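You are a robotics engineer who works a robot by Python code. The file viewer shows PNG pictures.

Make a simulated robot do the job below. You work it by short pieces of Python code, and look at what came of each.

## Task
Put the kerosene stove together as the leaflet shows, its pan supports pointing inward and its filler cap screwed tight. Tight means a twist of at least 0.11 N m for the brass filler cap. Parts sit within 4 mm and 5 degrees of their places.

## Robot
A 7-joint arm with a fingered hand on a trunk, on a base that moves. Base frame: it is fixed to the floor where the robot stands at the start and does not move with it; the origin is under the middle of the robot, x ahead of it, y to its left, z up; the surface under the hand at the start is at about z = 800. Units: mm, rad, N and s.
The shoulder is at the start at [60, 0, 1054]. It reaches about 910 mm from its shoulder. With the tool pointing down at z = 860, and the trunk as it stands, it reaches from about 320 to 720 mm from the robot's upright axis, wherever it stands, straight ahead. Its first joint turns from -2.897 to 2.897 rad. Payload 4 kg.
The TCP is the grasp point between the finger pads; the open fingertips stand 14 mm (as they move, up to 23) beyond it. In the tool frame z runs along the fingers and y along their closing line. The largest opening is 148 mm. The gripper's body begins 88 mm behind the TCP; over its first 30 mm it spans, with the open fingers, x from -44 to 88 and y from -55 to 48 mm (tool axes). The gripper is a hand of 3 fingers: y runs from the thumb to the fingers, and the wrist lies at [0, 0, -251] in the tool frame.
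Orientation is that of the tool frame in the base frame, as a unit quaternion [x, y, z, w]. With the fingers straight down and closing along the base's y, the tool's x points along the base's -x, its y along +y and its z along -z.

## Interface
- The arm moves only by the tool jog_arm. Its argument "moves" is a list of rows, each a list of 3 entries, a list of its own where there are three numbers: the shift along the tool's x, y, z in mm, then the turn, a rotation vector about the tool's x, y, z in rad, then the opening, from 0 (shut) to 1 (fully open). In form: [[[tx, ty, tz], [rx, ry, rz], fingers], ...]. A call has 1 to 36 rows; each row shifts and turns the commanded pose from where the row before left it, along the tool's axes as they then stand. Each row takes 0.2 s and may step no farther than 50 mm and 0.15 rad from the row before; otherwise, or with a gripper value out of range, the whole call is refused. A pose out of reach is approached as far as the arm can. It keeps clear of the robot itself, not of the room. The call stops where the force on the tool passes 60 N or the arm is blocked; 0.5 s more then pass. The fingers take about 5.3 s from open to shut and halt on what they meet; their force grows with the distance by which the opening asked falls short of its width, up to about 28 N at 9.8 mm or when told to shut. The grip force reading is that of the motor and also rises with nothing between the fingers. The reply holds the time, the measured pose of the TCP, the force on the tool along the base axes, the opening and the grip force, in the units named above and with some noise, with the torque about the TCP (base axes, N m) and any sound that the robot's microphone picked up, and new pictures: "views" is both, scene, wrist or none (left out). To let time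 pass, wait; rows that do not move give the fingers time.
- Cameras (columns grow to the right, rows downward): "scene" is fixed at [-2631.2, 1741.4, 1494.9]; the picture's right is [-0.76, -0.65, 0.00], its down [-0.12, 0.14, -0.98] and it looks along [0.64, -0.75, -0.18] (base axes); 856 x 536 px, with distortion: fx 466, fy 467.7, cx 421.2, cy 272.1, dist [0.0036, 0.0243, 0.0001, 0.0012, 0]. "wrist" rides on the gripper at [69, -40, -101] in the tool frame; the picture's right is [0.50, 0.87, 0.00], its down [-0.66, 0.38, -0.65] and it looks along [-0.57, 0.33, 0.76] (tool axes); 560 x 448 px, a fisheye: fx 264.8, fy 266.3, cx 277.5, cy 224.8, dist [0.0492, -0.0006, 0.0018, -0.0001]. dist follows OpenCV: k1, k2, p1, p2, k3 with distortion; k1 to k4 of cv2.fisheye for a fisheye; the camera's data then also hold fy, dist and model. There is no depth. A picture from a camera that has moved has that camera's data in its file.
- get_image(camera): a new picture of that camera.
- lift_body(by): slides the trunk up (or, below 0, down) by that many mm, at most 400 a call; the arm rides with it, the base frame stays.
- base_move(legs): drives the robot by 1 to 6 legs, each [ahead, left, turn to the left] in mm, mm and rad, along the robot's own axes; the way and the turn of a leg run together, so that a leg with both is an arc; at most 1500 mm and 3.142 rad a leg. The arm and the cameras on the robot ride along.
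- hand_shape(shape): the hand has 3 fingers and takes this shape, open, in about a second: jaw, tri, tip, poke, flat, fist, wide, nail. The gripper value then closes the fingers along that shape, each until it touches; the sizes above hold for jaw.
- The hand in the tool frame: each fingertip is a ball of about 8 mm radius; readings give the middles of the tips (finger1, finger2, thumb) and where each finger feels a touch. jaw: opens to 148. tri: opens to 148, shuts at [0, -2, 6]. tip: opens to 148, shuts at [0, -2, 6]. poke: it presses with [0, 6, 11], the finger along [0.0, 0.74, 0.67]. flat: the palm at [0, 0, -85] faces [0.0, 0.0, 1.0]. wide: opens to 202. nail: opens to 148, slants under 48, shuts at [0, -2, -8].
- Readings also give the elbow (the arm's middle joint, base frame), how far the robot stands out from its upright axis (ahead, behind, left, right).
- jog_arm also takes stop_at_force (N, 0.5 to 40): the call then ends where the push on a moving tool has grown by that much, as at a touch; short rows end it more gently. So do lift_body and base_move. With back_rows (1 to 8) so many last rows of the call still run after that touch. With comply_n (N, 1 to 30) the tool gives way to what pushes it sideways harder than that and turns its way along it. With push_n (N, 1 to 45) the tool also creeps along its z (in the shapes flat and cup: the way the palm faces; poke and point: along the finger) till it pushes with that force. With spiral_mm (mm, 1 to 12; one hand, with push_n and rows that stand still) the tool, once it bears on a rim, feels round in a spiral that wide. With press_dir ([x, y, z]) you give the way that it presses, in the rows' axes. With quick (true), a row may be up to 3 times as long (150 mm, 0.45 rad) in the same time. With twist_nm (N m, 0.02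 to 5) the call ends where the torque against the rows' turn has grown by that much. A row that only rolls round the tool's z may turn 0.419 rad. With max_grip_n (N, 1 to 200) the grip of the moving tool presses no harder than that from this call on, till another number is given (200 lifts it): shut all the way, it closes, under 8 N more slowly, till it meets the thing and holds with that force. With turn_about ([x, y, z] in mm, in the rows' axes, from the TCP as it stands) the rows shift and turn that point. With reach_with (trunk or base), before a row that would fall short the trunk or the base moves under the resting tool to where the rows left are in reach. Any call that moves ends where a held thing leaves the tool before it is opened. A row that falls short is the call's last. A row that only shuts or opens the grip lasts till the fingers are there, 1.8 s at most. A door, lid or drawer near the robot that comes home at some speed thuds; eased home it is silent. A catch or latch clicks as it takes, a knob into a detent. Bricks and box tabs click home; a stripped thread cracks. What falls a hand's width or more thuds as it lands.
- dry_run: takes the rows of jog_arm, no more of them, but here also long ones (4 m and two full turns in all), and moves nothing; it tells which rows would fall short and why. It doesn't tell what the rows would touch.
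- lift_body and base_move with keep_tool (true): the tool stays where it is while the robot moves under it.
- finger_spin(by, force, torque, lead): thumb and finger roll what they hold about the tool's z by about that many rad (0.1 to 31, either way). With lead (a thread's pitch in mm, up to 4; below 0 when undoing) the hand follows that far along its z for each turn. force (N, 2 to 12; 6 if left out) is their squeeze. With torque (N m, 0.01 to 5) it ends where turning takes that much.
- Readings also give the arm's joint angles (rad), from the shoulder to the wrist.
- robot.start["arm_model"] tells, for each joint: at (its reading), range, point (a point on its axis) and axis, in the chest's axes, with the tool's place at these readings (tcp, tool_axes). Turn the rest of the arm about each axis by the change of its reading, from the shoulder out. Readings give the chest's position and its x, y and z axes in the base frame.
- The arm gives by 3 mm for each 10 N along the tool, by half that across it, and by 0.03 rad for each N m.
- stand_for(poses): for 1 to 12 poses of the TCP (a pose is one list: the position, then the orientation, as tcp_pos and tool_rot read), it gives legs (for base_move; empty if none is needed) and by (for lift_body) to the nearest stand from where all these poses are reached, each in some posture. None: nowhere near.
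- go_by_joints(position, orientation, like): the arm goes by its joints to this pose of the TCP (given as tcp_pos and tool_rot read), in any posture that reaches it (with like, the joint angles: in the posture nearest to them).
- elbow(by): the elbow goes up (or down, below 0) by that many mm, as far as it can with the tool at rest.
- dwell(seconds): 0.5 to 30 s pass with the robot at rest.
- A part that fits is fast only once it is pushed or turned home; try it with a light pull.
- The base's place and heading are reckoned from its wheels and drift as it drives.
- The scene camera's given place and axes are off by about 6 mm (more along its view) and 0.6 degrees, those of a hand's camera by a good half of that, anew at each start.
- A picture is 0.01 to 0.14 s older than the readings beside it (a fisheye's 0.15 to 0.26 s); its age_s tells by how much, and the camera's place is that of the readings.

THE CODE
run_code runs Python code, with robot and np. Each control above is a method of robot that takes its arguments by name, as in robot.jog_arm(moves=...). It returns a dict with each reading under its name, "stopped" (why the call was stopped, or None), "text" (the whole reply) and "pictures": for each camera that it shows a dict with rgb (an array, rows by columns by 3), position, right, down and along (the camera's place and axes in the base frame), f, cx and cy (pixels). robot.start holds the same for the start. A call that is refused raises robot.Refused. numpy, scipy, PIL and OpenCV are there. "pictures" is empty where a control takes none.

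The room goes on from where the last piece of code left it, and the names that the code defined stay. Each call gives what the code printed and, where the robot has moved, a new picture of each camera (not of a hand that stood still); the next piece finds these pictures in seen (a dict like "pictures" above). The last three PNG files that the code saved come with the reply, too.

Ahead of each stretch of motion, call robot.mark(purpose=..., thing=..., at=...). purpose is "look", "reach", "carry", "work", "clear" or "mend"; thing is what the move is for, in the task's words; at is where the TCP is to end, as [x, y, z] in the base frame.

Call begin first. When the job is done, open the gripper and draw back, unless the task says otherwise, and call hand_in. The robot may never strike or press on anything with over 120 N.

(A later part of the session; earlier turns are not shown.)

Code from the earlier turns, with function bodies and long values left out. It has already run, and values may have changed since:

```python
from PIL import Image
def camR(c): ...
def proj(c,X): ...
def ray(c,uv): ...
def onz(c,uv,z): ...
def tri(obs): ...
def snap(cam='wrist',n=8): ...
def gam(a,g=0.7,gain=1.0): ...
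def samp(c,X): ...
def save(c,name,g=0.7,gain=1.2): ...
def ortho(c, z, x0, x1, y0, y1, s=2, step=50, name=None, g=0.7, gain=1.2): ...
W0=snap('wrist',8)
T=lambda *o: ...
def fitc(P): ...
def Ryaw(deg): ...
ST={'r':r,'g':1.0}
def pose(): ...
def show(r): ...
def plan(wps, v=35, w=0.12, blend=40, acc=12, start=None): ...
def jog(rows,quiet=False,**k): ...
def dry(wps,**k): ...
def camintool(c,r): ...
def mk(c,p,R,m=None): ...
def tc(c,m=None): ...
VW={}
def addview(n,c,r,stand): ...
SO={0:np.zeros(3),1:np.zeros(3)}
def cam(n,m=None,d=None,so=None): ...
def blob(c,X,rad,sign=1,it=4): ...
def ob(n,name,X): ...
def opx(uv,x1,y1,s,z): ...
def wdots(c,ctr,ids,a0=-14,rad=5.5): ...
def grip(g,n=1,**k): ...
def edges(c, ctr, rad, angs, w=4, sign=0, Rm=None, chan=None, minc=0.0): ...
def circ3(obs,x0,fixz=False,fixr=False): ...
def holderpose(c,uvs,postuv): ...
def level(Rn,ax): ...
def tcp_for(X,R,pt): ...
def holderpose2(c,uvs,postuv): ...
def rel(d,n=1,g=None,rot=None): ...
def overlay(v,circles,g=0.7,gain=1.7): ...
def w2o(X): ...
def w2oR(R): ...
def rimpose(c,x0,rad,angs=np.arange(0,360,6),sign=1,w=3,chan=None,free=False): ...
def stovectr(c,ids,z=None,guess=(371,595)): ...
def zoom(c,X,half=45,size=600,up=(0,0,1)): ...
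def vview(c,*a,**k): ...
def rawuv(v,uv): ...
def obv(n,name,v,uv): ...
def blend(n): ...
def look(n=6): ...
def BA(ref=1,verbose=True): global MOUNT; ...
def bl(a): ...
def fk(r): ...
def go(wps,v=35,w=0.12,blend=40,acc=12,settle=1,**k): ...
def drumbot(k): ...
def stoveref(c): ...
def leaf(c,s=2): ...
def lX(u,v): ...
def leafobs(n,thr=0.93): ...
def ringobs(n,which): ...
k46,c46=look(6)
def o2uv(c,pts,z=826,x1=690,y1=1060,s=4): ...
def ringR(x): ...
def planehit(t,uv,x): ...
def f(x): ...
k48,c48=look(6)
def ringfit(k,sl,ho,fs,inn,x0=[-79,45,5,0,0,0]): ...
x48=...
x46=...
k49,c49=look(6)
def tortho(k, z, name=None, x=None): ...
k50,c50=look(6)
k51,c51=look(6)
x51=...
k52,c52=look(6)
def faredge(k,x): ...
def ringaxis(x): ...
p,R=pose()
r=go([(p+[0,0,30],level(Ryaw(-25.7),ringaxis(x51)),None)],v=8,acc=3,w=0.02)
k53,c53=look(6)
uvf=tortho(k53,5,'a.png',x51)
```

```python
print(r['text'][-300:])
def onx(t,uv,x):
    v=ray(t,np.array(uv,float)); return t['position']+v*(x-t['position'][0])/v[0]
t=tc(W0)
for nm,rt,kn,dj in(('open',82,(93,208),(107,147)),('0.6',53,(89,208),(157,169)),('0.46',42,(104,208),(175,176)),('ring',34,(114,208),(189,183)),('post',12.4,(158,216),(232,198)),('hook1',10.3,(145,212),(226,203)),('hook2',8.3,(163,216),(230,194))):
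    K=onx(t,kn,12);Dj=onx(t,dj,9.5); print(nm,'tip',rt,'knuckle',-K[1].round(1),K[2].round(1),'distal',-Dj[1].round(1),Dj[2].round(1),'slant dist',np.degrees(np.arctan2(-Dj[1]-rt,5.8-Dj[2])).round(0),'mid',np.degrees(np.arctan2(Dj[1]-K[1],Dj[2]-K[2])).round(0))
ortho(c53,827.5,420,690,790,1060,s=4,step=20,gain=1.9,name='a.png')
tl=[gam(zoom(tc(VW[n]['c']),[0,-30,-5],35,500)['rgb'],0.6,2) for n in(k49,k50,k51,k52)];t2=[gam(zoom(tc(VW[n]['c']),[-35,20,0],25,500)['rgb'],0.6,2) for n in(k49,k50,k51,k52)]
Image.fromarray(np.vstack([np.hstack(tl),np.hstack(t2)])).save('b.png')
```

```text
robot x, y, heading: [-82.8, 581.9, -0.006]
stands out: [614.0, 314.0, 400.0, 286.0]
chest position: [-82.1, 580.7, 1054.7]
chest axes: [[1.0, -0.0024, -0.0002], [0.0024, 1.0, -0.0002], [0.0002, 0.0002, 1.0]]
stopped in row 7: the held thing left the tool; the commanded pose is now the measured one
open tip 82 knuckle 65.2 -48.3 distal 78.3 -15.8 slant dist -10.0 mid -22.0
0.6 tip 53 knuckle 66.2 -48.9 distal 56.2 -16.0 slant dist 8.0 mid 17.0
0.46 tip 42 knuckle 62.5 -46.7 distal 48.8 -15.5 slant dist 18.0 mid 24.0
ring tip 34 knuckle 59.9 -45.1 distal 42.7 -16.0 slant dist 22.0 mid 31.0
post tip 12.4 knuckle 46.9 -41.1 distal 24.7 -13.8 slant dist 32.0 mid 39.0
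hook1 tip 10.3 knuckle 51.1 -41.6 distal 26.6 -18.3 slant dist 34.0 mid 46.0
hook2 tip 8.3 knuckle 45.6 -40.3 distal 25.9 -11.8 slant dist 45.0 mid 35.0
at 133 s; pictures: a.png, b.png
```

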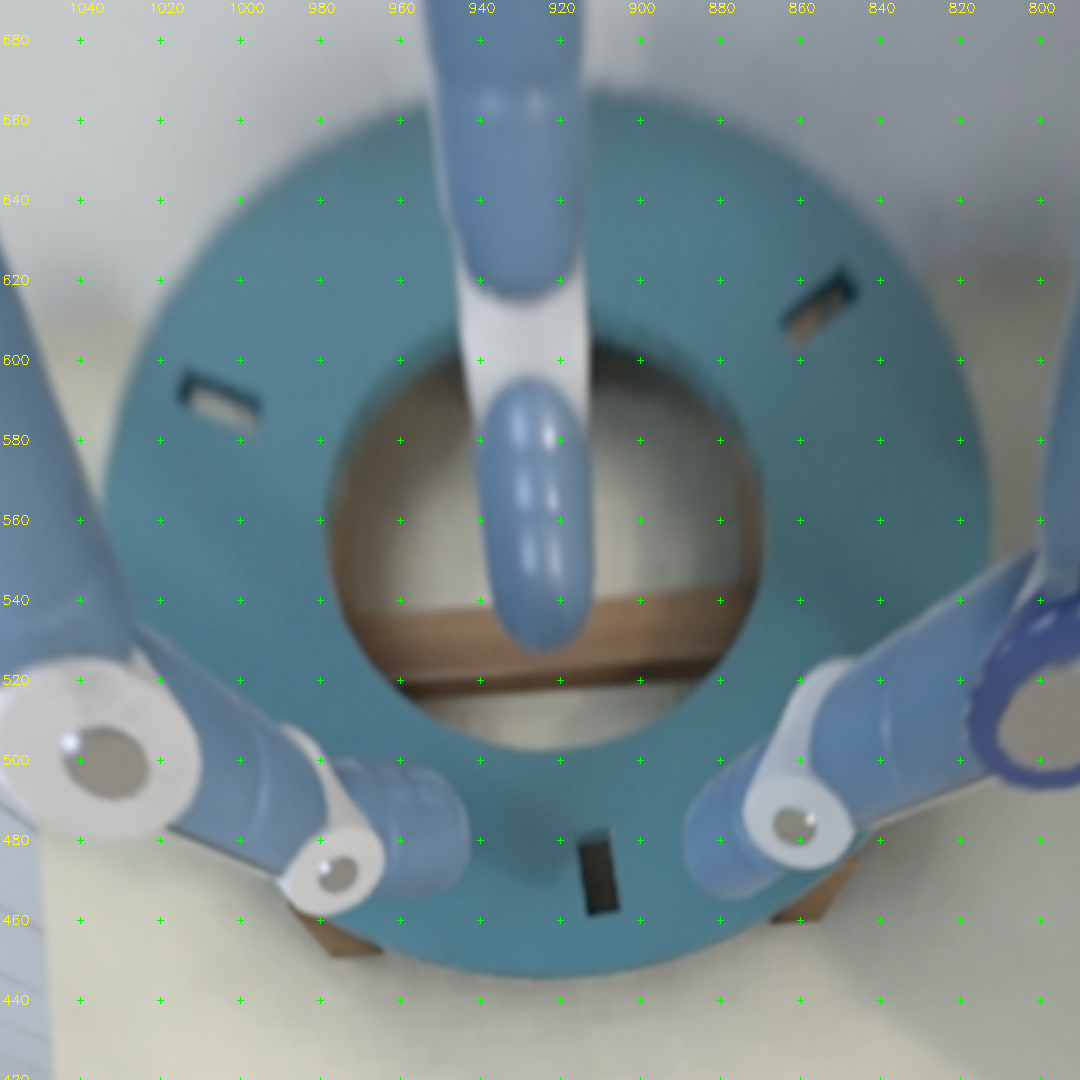

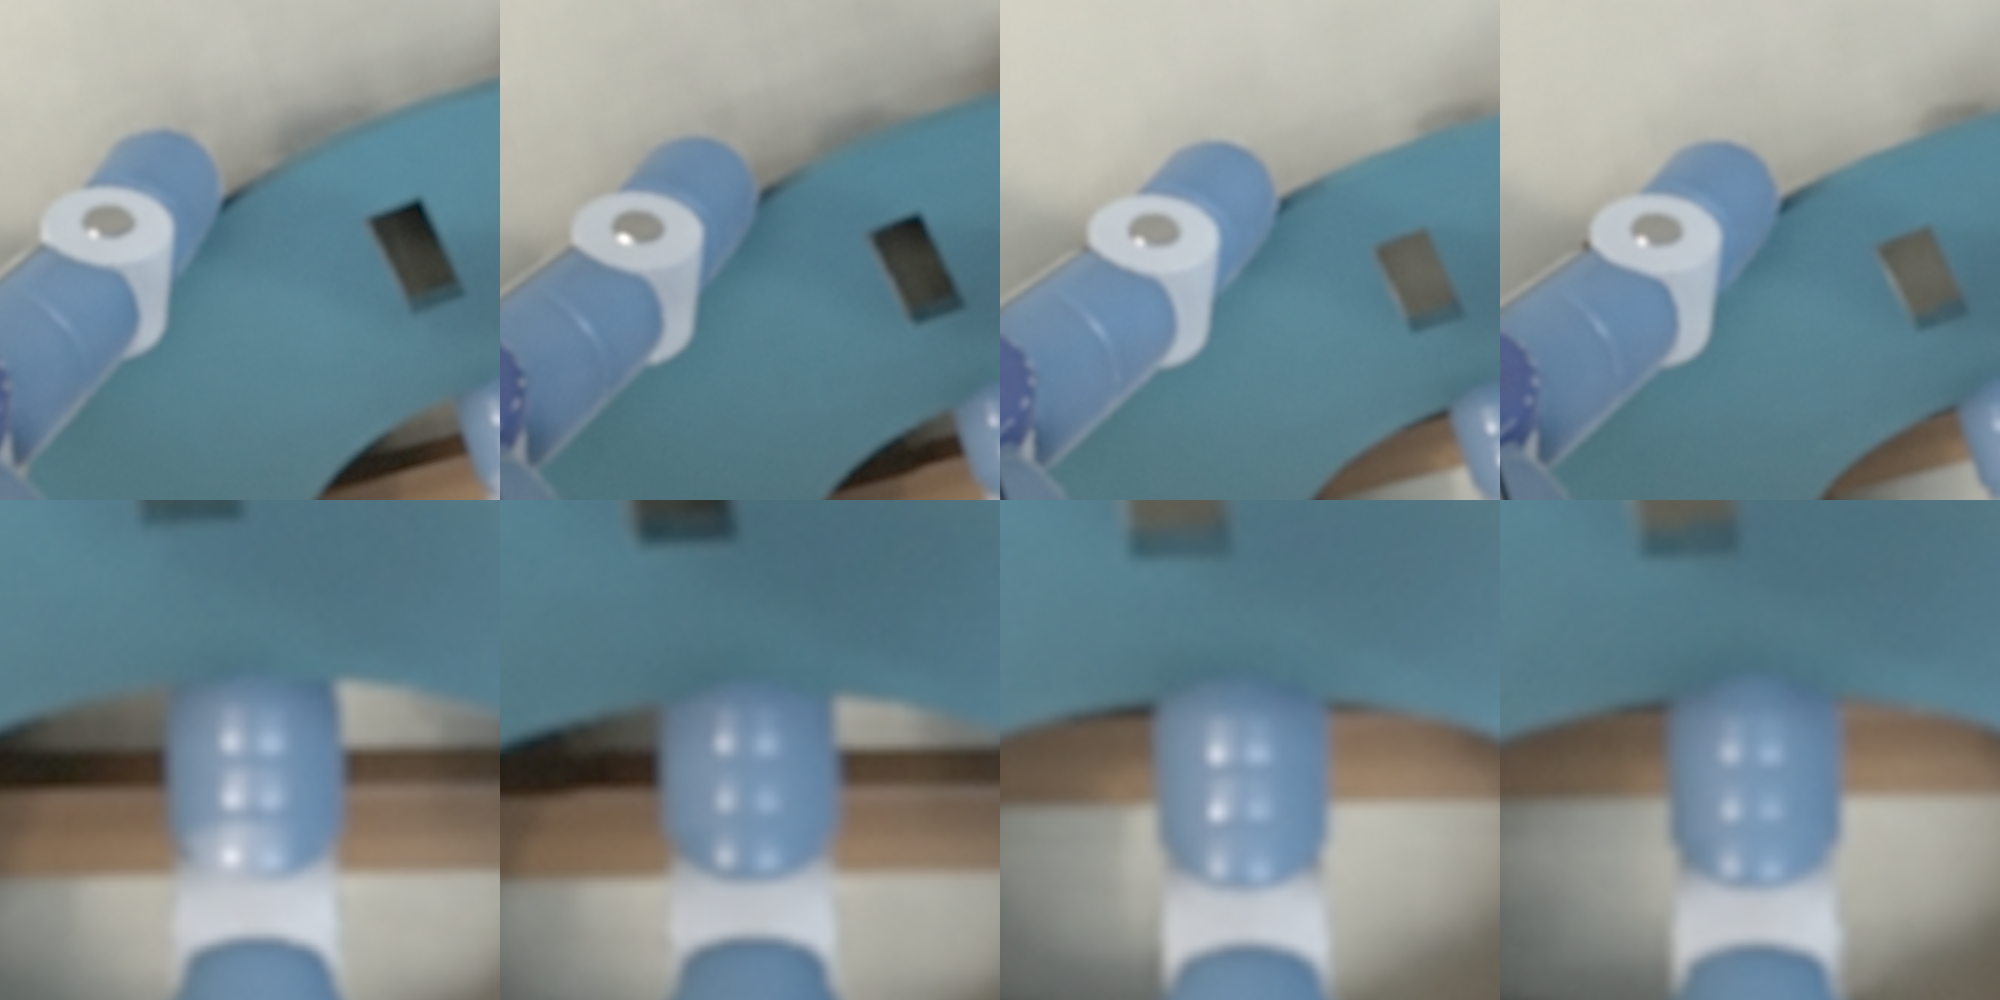

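```python
ri=circ3([(c53,edges(c53,[557.5,923.5,827.5],55.3,np.r_[110:255:4],sign=-1,w=4,chan=[1,0,0]))],[557.5,923.5,827.5,55.3],fixz=True,fixr=True); print(ri)
sl_=blob(c53,[472,910.3,827.5],16,-1); ang=np.degrees(np.arctan2(ri[0][1]-sl_[1],ri[0][0]-sl_[0])); print(ang)
u=np.array([np.cos(np.radians(ang)),np.sin(np.radians(ang))]); tg=ri[0][:2]-90.5*u
robot.mark(purpose='mend',thing='top ring',at=[float(tg[0]),float(tg[1]),828])
p,R=pose(); off=p-c53['p']
r=go([(np.r_[tg,856]+off,Ryaw(ang-30),0.58),(np.r_[tg,827.5]+off,None,0.58)],v=14,acc=6,blend=6)
k,c=look(4); tortho(k,1,'a.png',np.array([-78.4,45.3,0.5,0,0,0]))
if 'touch' not in r and not r['stopped']:
    r=jog([[[0,0,0],[0,0,0],0.0]]*4,max_grip_n=200)
    k56,c56=look(6); uvf=tortho(k56,0,'b.png',np.r_[-76.85,43.56,-17.73,np.radians([6.15,10.67,0])])
```

```text
(array([557.97, 924.34, 827.5 ,  55.3 ]), np.float64(1.0955087726169168))
8.890538386082646
t 135.6 pos [466.4 909.2 826.3] yaw,ry,rx [-21.09  -0.09  -0.13] F [-0.2, 0.7, -0.1] M [0.01, -0.01, 0.01] gap 85.1 gf 0.0 STOP None
    {'fingertips': [[43.6, 24.9, 6.4], [-42.8, 24.7, 6.1], [-0.2, -49.1, 6.2]], 'joint angles': [-0.459, 0.967, 0.248, 1.178, -0.241, 1.023, -0.478], "joints allow a turn about the tool's z of": [4.014, -2.793], 'robot x, y, heading': [-82.8, 581.9, -0.006]}
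W55
t 138.1 pos [466.5 909.4 826.1] yaw,ry,rx [-20.87  -0.11  -0.02] F [0.2, 0.6, -0.4] M [0.03, 0.05, 0.06] gap 14.0 gf 28.0 STOP None
    {'mean force': [-0.03, 0.23, -0.12], 'fingertips': [[5.0, 2.7, -0.8], [-7.6, 3.7, 1.1], [-0.1, -6.7, 1.6]], 'touch': [[31.0, 22.5, -41.2], [-28.8, 16.5, -28.5], [-4.0, -39.4, -39.6]], 'joint angles': [-0.459, 0.967, 0.248, 1.178, -0.241, 1.023, -0.48], "joints allow a turn about the tool's z of": [4.014, -2.793], 'robot x, y, heading': [-82.8, 581.9, -0.006]}
W56
at 138 s; pictures: scene, wrist, a.png, b.png
```

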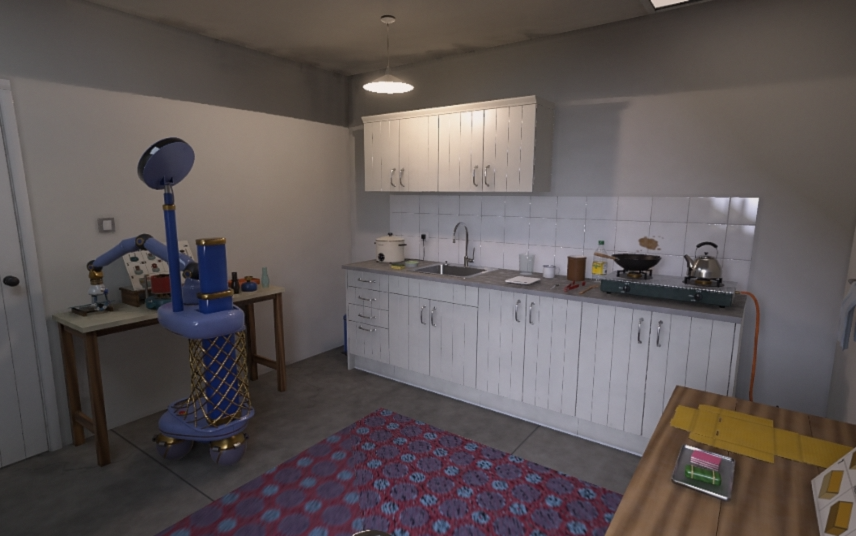

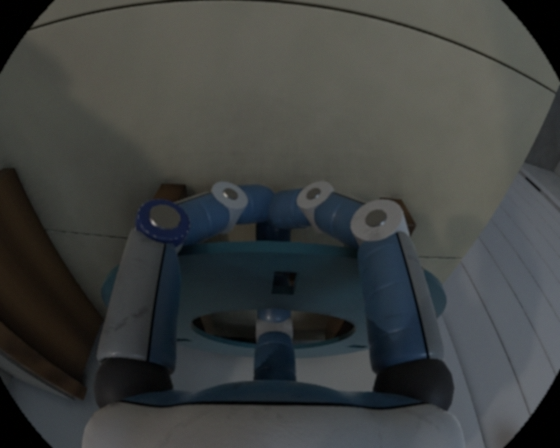

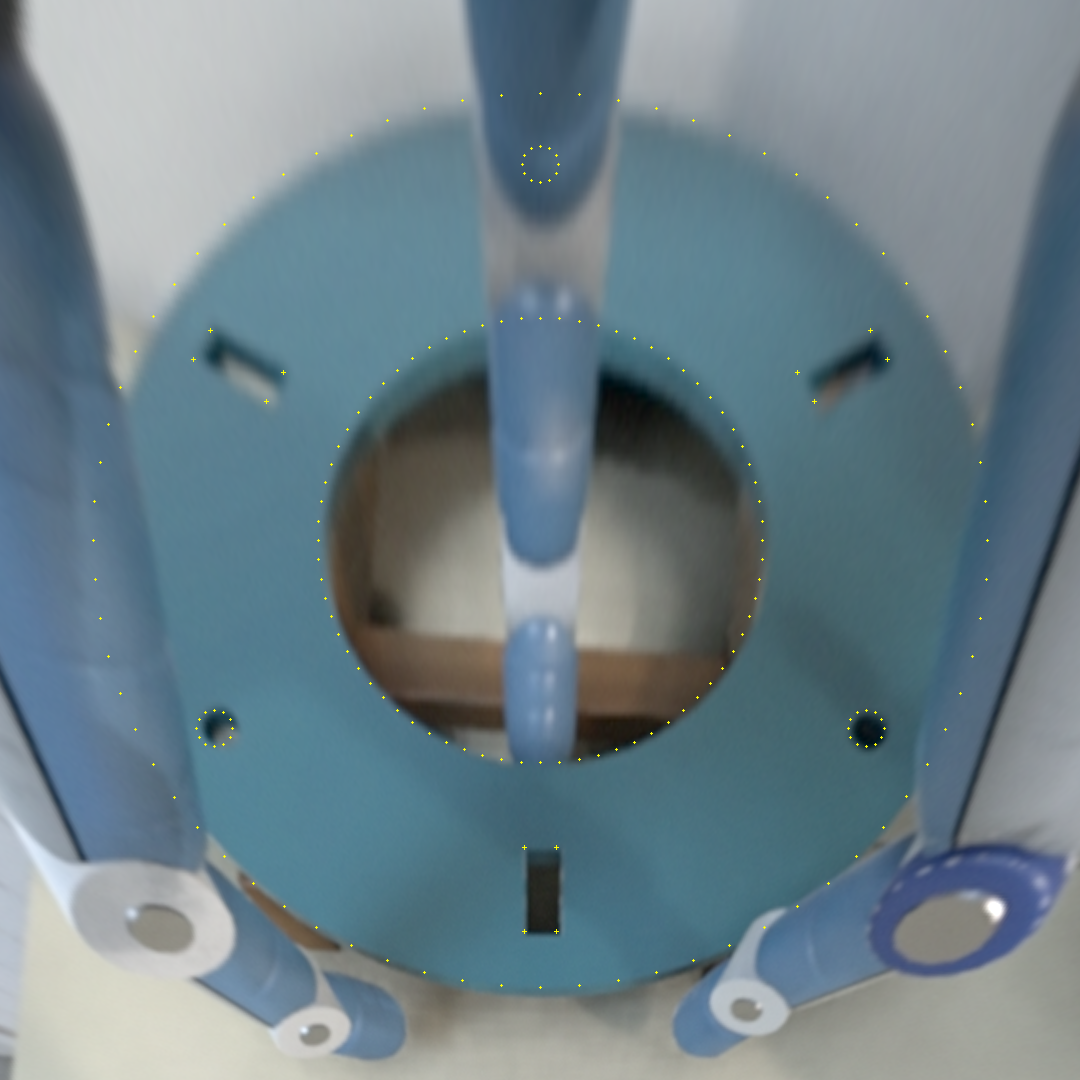

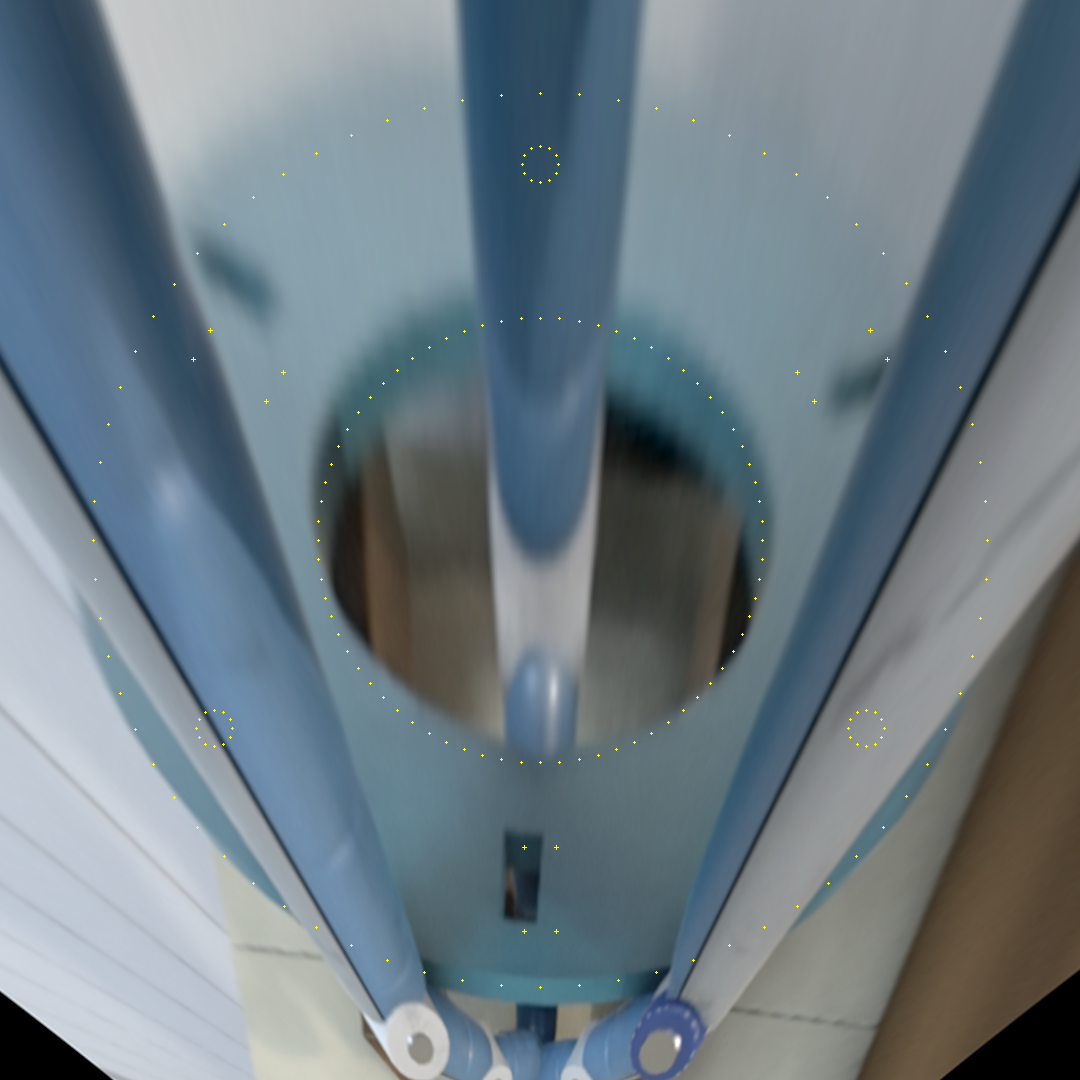

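```python
robot.mark(purpose='carry',thing='top ring',at=[320,669,1008])
p,R=pose(); r=go([(p+[-5,-1,28],None,None)],v=8,acc=3,settle=3)
k57,c57=look(8); XH=np.r_[-76.85,43.56,-18.5,np.radians([6.15,10.67,2.8])]; uvf=tortho(k57,0,'a.png',XH)
S=snap('scene',16); save(vview(S,[520,920,850],fov=7,size=(1200,800)),'b.png',gain=1.7)
```

```text
t 140.1 pos [461.4 907.9 855.1] yaw,ry,rx [-20.98   0.15  -0.2 ] F [0.0, -1.3, -2.6] M [-0.07, 0.18, 0.01] gap 16.9 gf 27.9 STOP None
    {'mean force': [-0.03, 0.32, -2.34], 'fingertips': [[3.4, 2.0, -0.9], [-8.4, 5.3, 1.2], [-0.3, -7.3, 1.1]], 'touch': [[29.1, 22.5, -48.2], [-27.2, 16.0, -27.7], [-5.2, -39.6, -40.9]], 'joint angles': [-0.456, 0.913, 0.255, 1.194, -0.23, 1.066, -0.478], "joints allow a turn about the tool's z of": [4.014, -2.793], 'robot x, y, heading': [-82.8, 581.9, -0.006]}
W57
at 140 s; pictures: scene, wrist, a.png, b.png
```

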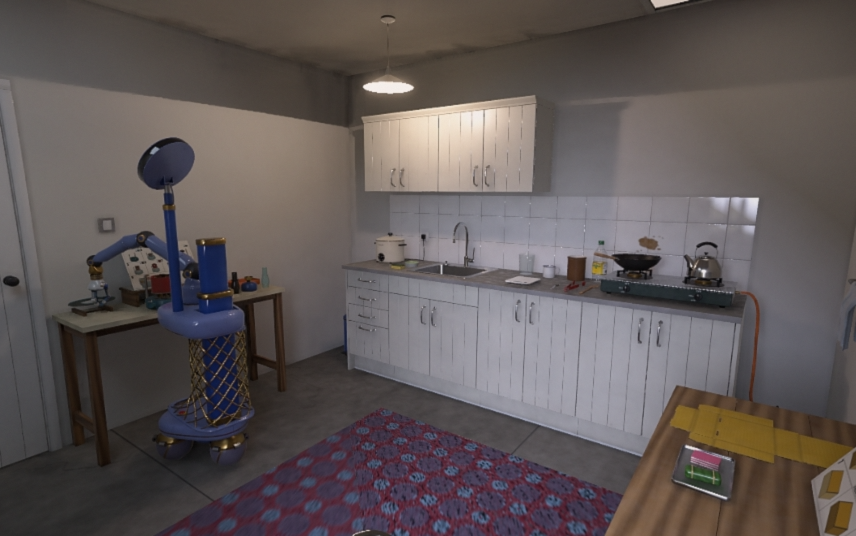

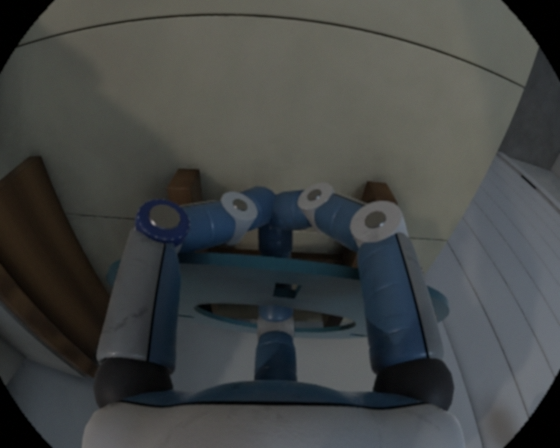

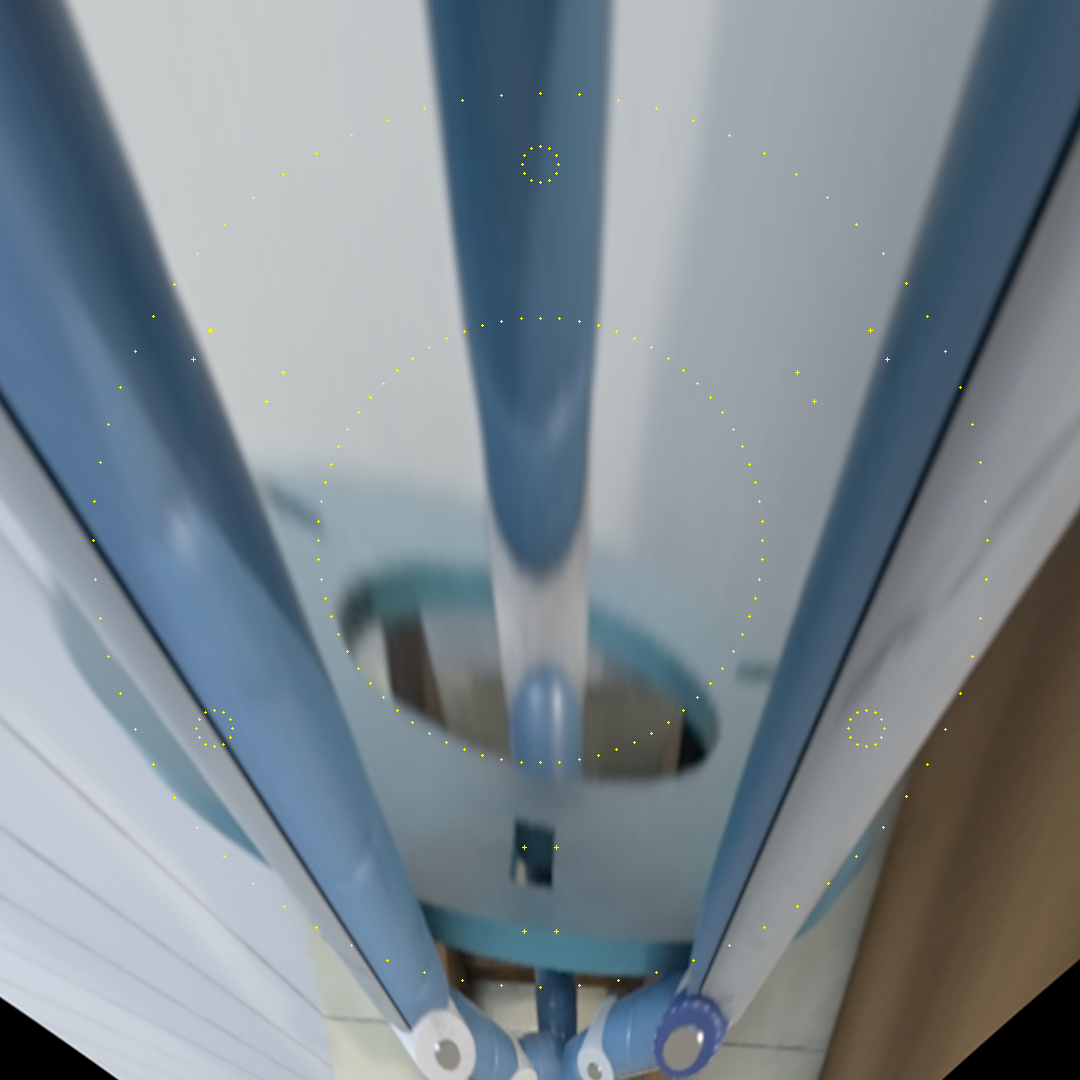

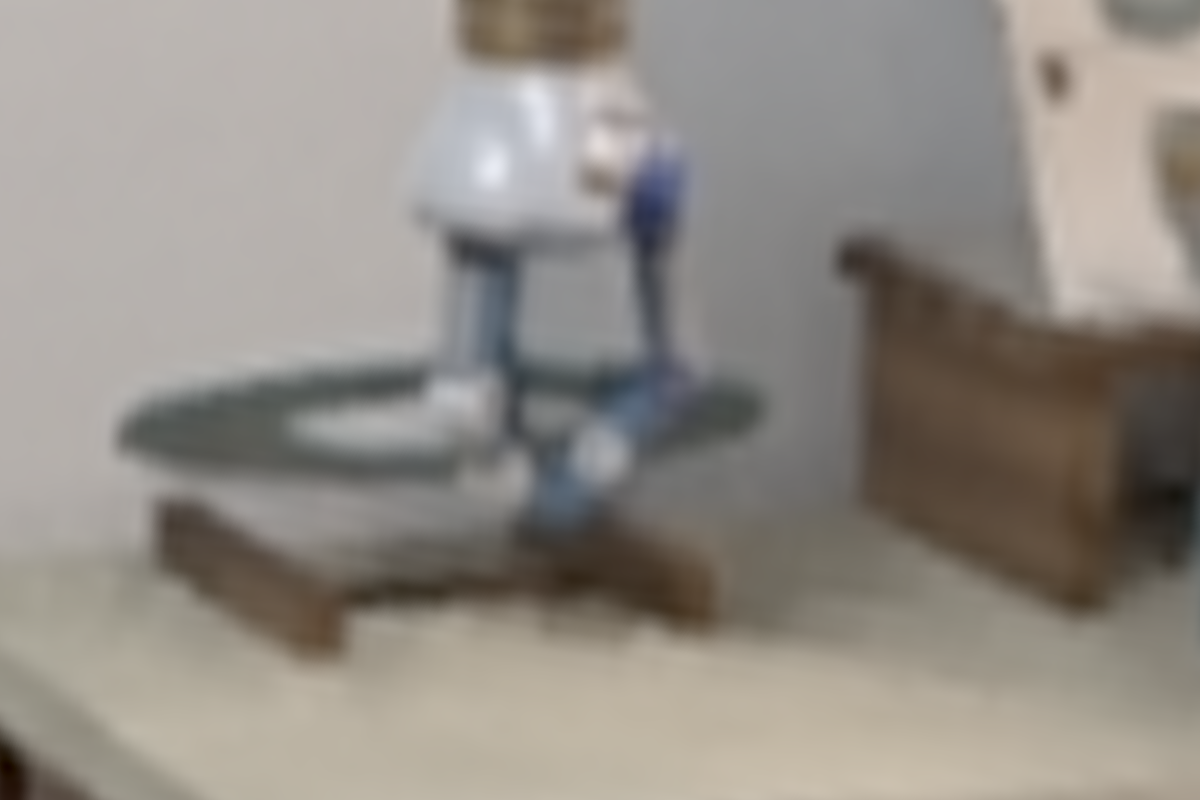

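```python
robot.mark(purpose='mend',thing='top ring',at=[461,908,830])
r=jog(rel([0,0,-25],5,g=0.0)+[[[0,0,0],[0,0,0],float(g)] for g in np.linspace(0.1,0.58,16)]+[[[0,0,0],[0,0,0],0.58]]*2)
k58,c58=look(6)
ortho(c58,827,420,690,790,1060,s=4,step=20,gain=1.9,name='a.png');
```

```text
t 147.0 pos [460.9 908.  831.1] yaw,ry,rx [-21.09  -0.23  -0.04] F [0.3, 0.0, 1.3] M [0.01, 0.02, 0.04] gap 85.0 gf 0.1 STOP None
    {'mean force': [-0.04, 0.11, -0.94], 'fingertips': [[43.3, 24.9, 5.5], [-44.0, 25.9, 5.6], [-0.4, -50.9, 6.0]], 'joint angles': [-0.461, 0.948, 0.248, 1.206, -0.239, 1.016, -0.471], "joints allow a turn about the tool's z of": [4.014, -2.793], 'robot x, y, heading': [-82.8, 581.9, -0.006]}
W58
at 147 s; pictures: scene, wrist, a.png
```

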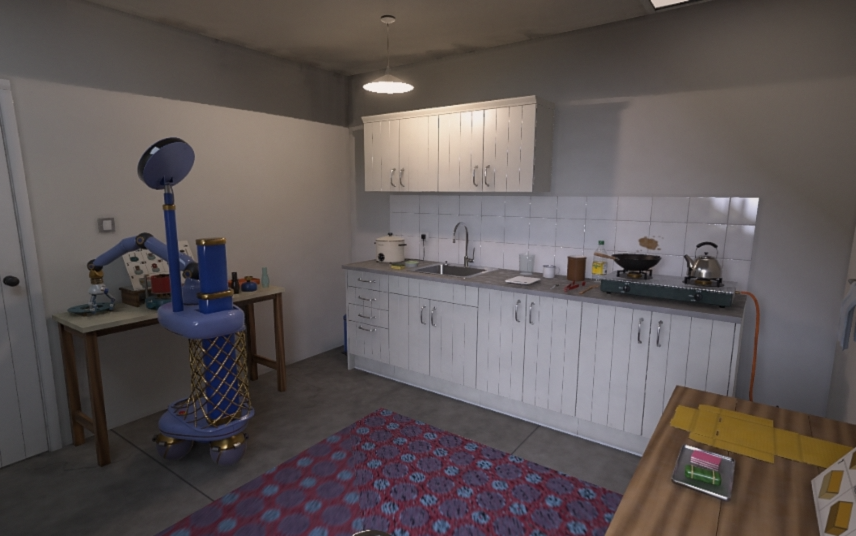

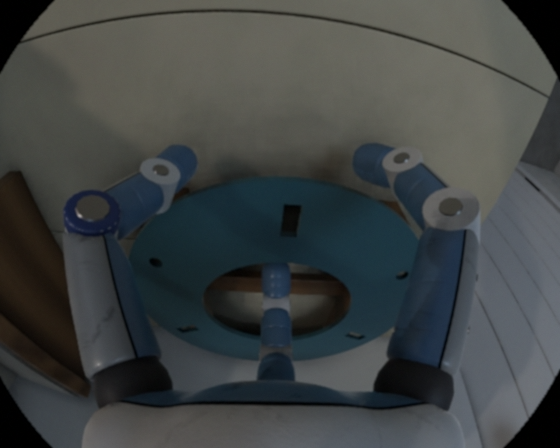

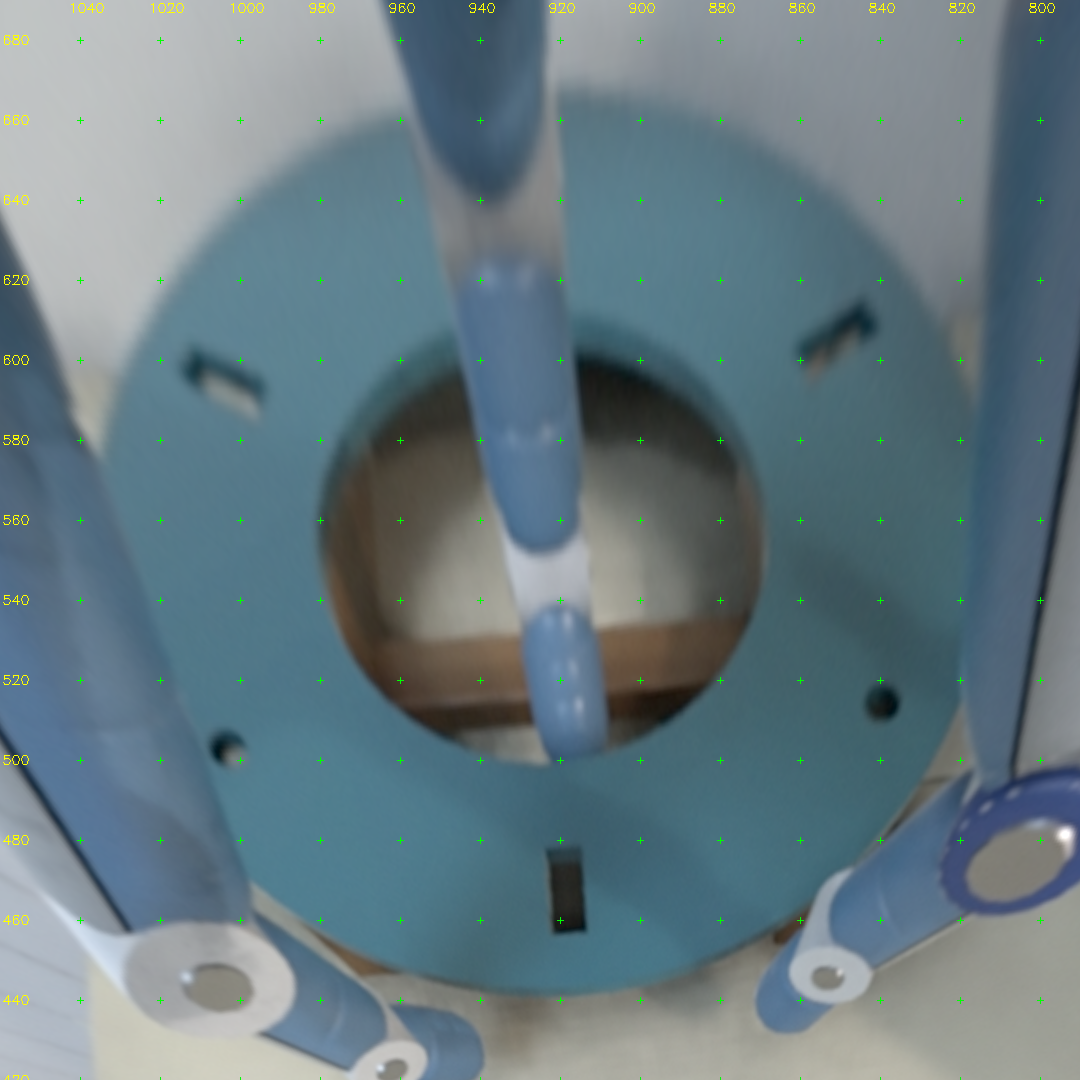

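```python
p,R=pose(); off=p-c58['p']; print(off)
RC=np.array([554.5,924.3])
dry([(p+[0,0,35],None,None),(np.r_[RC,865]+off,Ryaw(14),None),(np.r_[RC,828]+off,None,None),(np.r_[RC,900]+off,None,None),([500,880,1000],None,None),([440,800,1070],None,None),([369,595,1070],Ryaw(-46.5),None),([369,595,1003],None,None)])
```

```text
[-1.29 -1.55  0.3 ]
would fall short: row 2, 3, 4 (row 2: the arm is stretched; short by 10.0 mm and 0.07 rad; another posture of the arm reaches the last pose; with reach_with the robot looks for a place from which the rows are in reach)
fingertips at the last pose, as now bent (base frame): [[358.0, 644.0, 996.0], [419.0, 581.0, 995.0], [333.0, 560.0, 996.0]]
at 147 s; pictures: scene, wrist
```

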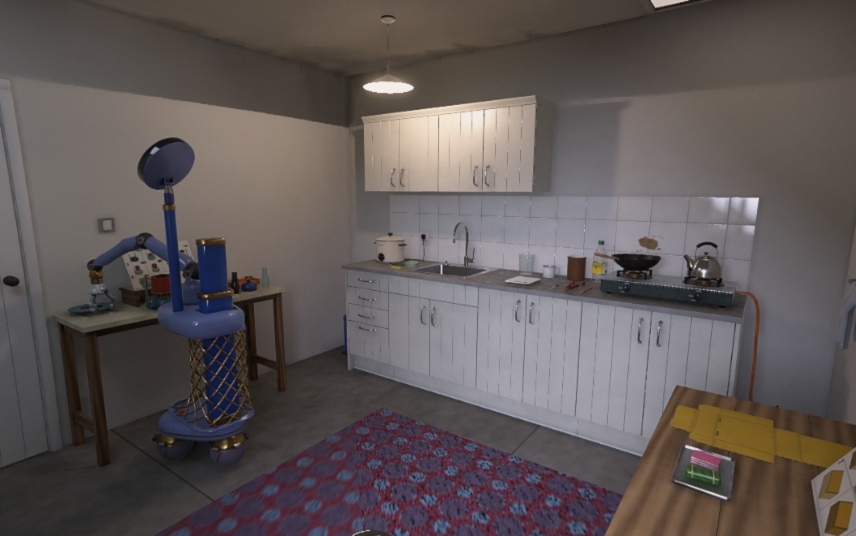

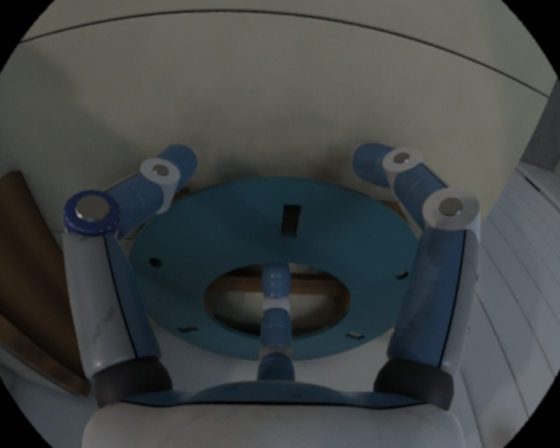

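```python
robot.mark(purpose='reach',thing='top ring',at=[554,924,829])
r=go([(p+[0,0,30],None,None),(p+[45,8,45],Ryaw(-5),0.5)],v=25,acc=10,blend=15,settle=0,quiet=True)
r=robot.base_move(legs=[[25,70,0]],keep_tool=True); ST['r']=r; show(r); CUR=4; SO[4]=SO[3].copy()
dry([(w2o([*RC,865]),Ryaw(14),None),(w2o([*RC,828]),None,None),(w2o([*RC,900]),None,None),([500,880,1000],None,None),([440,800,1070],None,None),([369,595,1070],Ryaw(-46.5),None),([369,595,1003],None,None)])
if not r['stopped']:
    r=go([(w2o([*RC,862]),Ryaw(14),0.42)],v=25,acc=10,settle=2)
    k59,c59=look(6); ortho(c59,827,420,690,790,1060,s=4,step=20,gain=1.9,name='a.png');
```

```text
t 150.8 pos [507.5 915.6 875.5] yaw,ry,rx [-4.93  0.34  0.13] F [-0.2, 0.5, 0.8] M [0.01, 0.0, 0.05] gap 74.0 gf 0.2 STOP None
    {'fingertips': [[38.4, 22.6, 5.9], [-38.6, 21.8, 6.5], [-0.1, -45.5, 6.0]], 'joint angles': [-0.3, 0.85, 0.319, 1.262, -0.265, 1.077, -0.843], 'robot x, y, heading': [-56.8, 649.0, -0.005]}
every row is in reach
fingertips at the last pose, as now bent (base frame): [[359.0, 640.0, 996.0], [412.0, 583.0, 996.0], [336.0, 565.0, 996.0]]
t 152.6 pos [554.5 922.9 862. ] yaw,ry,rx [14.14  0.11 -0.01] F [-0.2, 0.3, 0.9] M [-0.01, 0.0, 0.03] gap 61.7 gf 0.0 STOP None
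    {'mean force': [0.05, 0.11, -0.01], 'fingertips': [[33.4, 19.0, 6.6], [-32.9, 19.0, 5.2], [-0.2, -39.0, 5.6]], 'joint angles': [-0.293, 1.026, 0.374, 0.972, -0.34, 1.197, -1.197], "joints allow a turn about the tool's z of": [4.712, -1.92], 'robot x, y, heading': [-56.8, 648.9, -0.005]}
W59
at 153 s; pictures: scene, wrist, a.png
```

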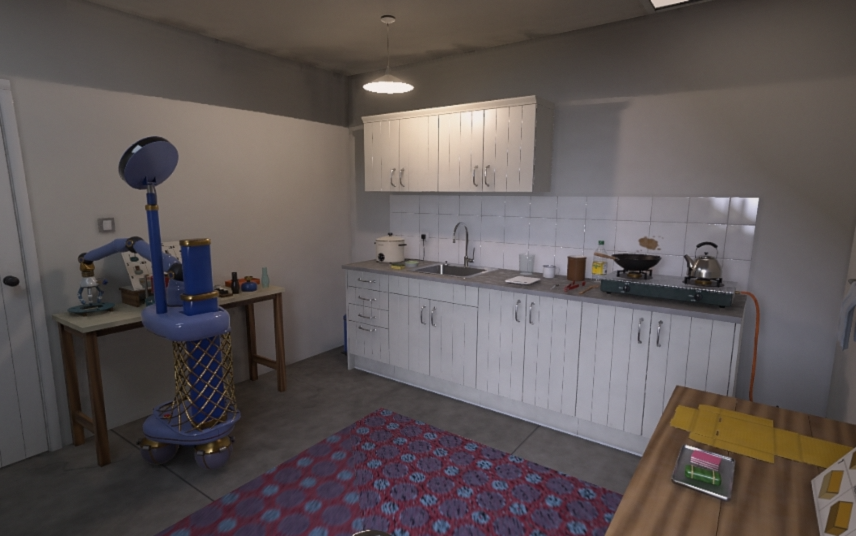

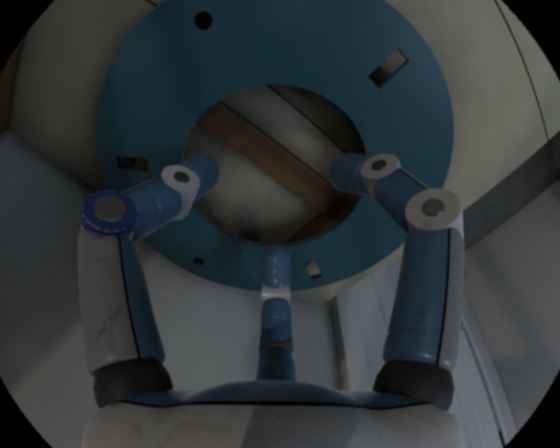

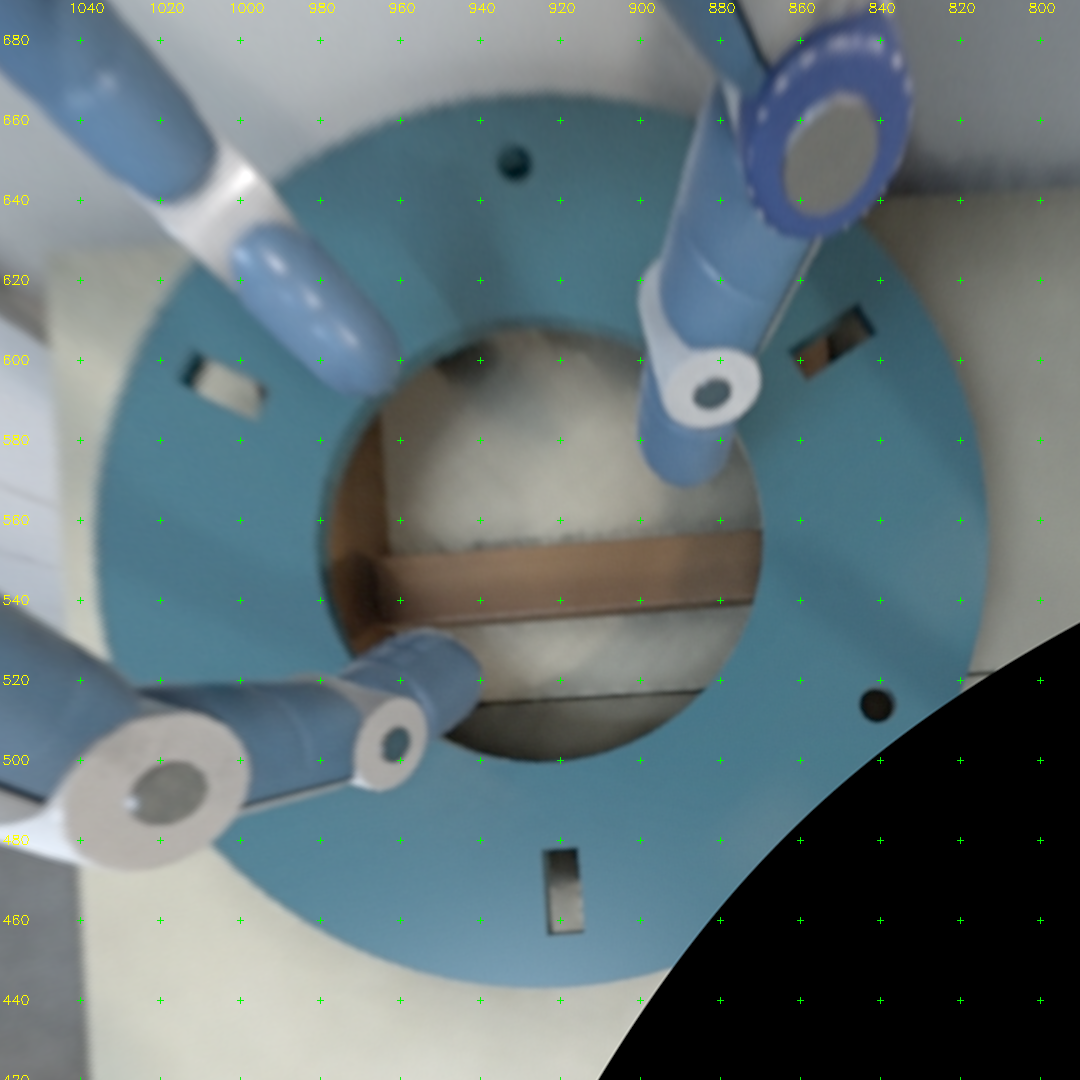

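```python
ri=circ3([(c59,edges(c59,[555,924.5,827],55.3,np.r_[175:275:4],sign=-1,w=4,chan=[1,0,-1]))],[555,924.5,827,55.3],fixz=True,fixr=True); print(ri,c59['p'])
p,R=pose(); r=go([(p+np.r_[ri[0][:2],827.3]-c59['p'],None,0.45)],v=14,acc=6,settle=0,quiet=True)
r=jog([[[0,0,0],[0,0,0],g] for g in(0.52,0.56,0.6,0.64,0.68,0.68,0.68)])
k60,c60=look(6); XI=np.r_[0,0,0.3,0,0,np.radians(40)]; uvf=tortho(k60,0,'a.png',XI)
```

```text
(array([554.94, 924.76, 827.  ,  55.3 ]), np.float64(0.043635947086777094)) [554.41 924.91 861.18]
t 167.7 pos [554.2 924.5 836.1] yaw,ry,rx [13.89  0.14  1.14] F [1.6, -0.3, 18.2] M [0.49, 0.2, -0.05] gap 92.5 gf 0.2 STOP None
    {'mean force': [1.12, -0.24, 14.28], 'fingertips': [[40.1, 23.9, 5.1], [-40.4, 23.8, 6.1], [0.5, -47.4, 4.8]], 'touch': [[47.2, 26.6, 7.7], [-46.1, 28.5, 8.0], [-3.3, -55.4, 7.4]], 'joint angles': [-0.284, 1.063, 0.374, 0.984, -0.339, 1.141, -1.199], "joints allow a turn about the tool's z of": [4.712, -1.92], 'robot x, y, heading': [-56.8, 648.9, -0.005]}
W60
at 168 s; pictures: scene, wrist, a.png
```

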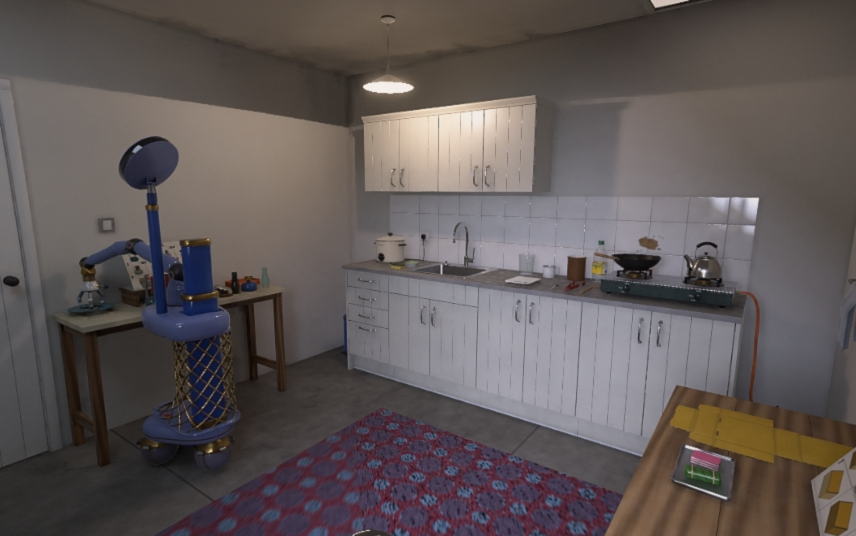

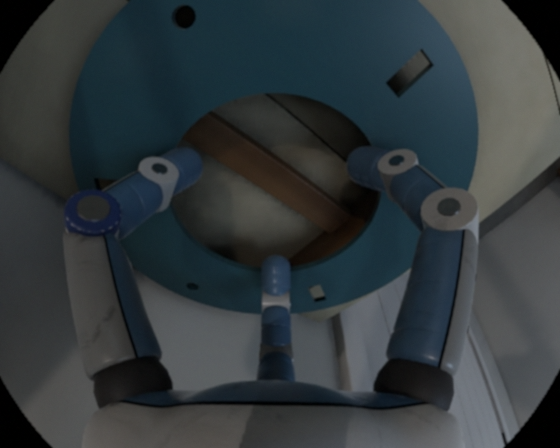

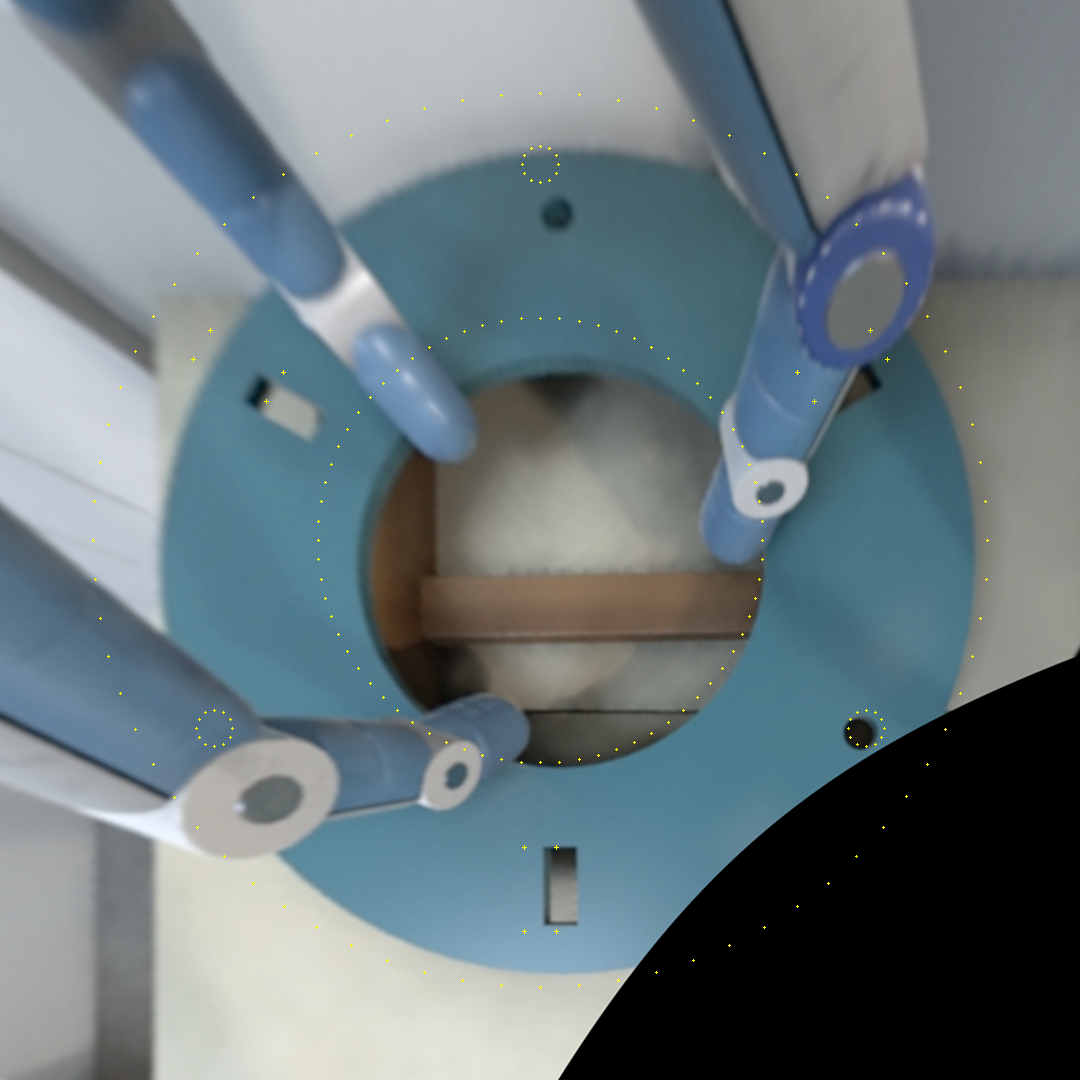

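```python
robot.mark(purpose='mend',thing='top ring',at=[554,924,831])
r=jog(rel([0,0,3.3],1,g=0.5)+rel([0,0,0],3,g=0.5))
k61,c61=look(6); XI=np.r_[0,0,3.6,0,0,np.radians(40)]; uvf=tortho(k61,0,'a.png',XI)
```

```text
t 169.7 pos [553.  922.5 830.8] yaw,ry,rx [14.01  0.   -0.  ] F [0.7, -0.1, 1.9] M [0.03, -0.01, 0.05] gap 70.4 gf 0.2 STOP stopped in row 4: the held thing left the tool; the commanded pose is now the measured one
    {'mean force': [0.36, 0.84, 3.38], 'fingertips': [[36.6, 21.3, 5.9], [-37.0, 20.4, 6.1], [0.0, -43.9, 6.4]], 'touch': [[47.5, 26.7, 2.8], [-47.7, 28.0, 2.4], None], 'joint angles': [-0.295, 1.068, 0.363, 0.984, -0.347, 1.143, -1.192], "joints allow a turn about the tool's z of": [4.712, -1.92], 'robot x, y, heading': [-56.8, 648.8, -0.005], 'stopped in row 4': 'the held thing left the tool; the commanded pose is now the measured one'}
W61
at 170 s; pictures: scene, wrist, a.png
```

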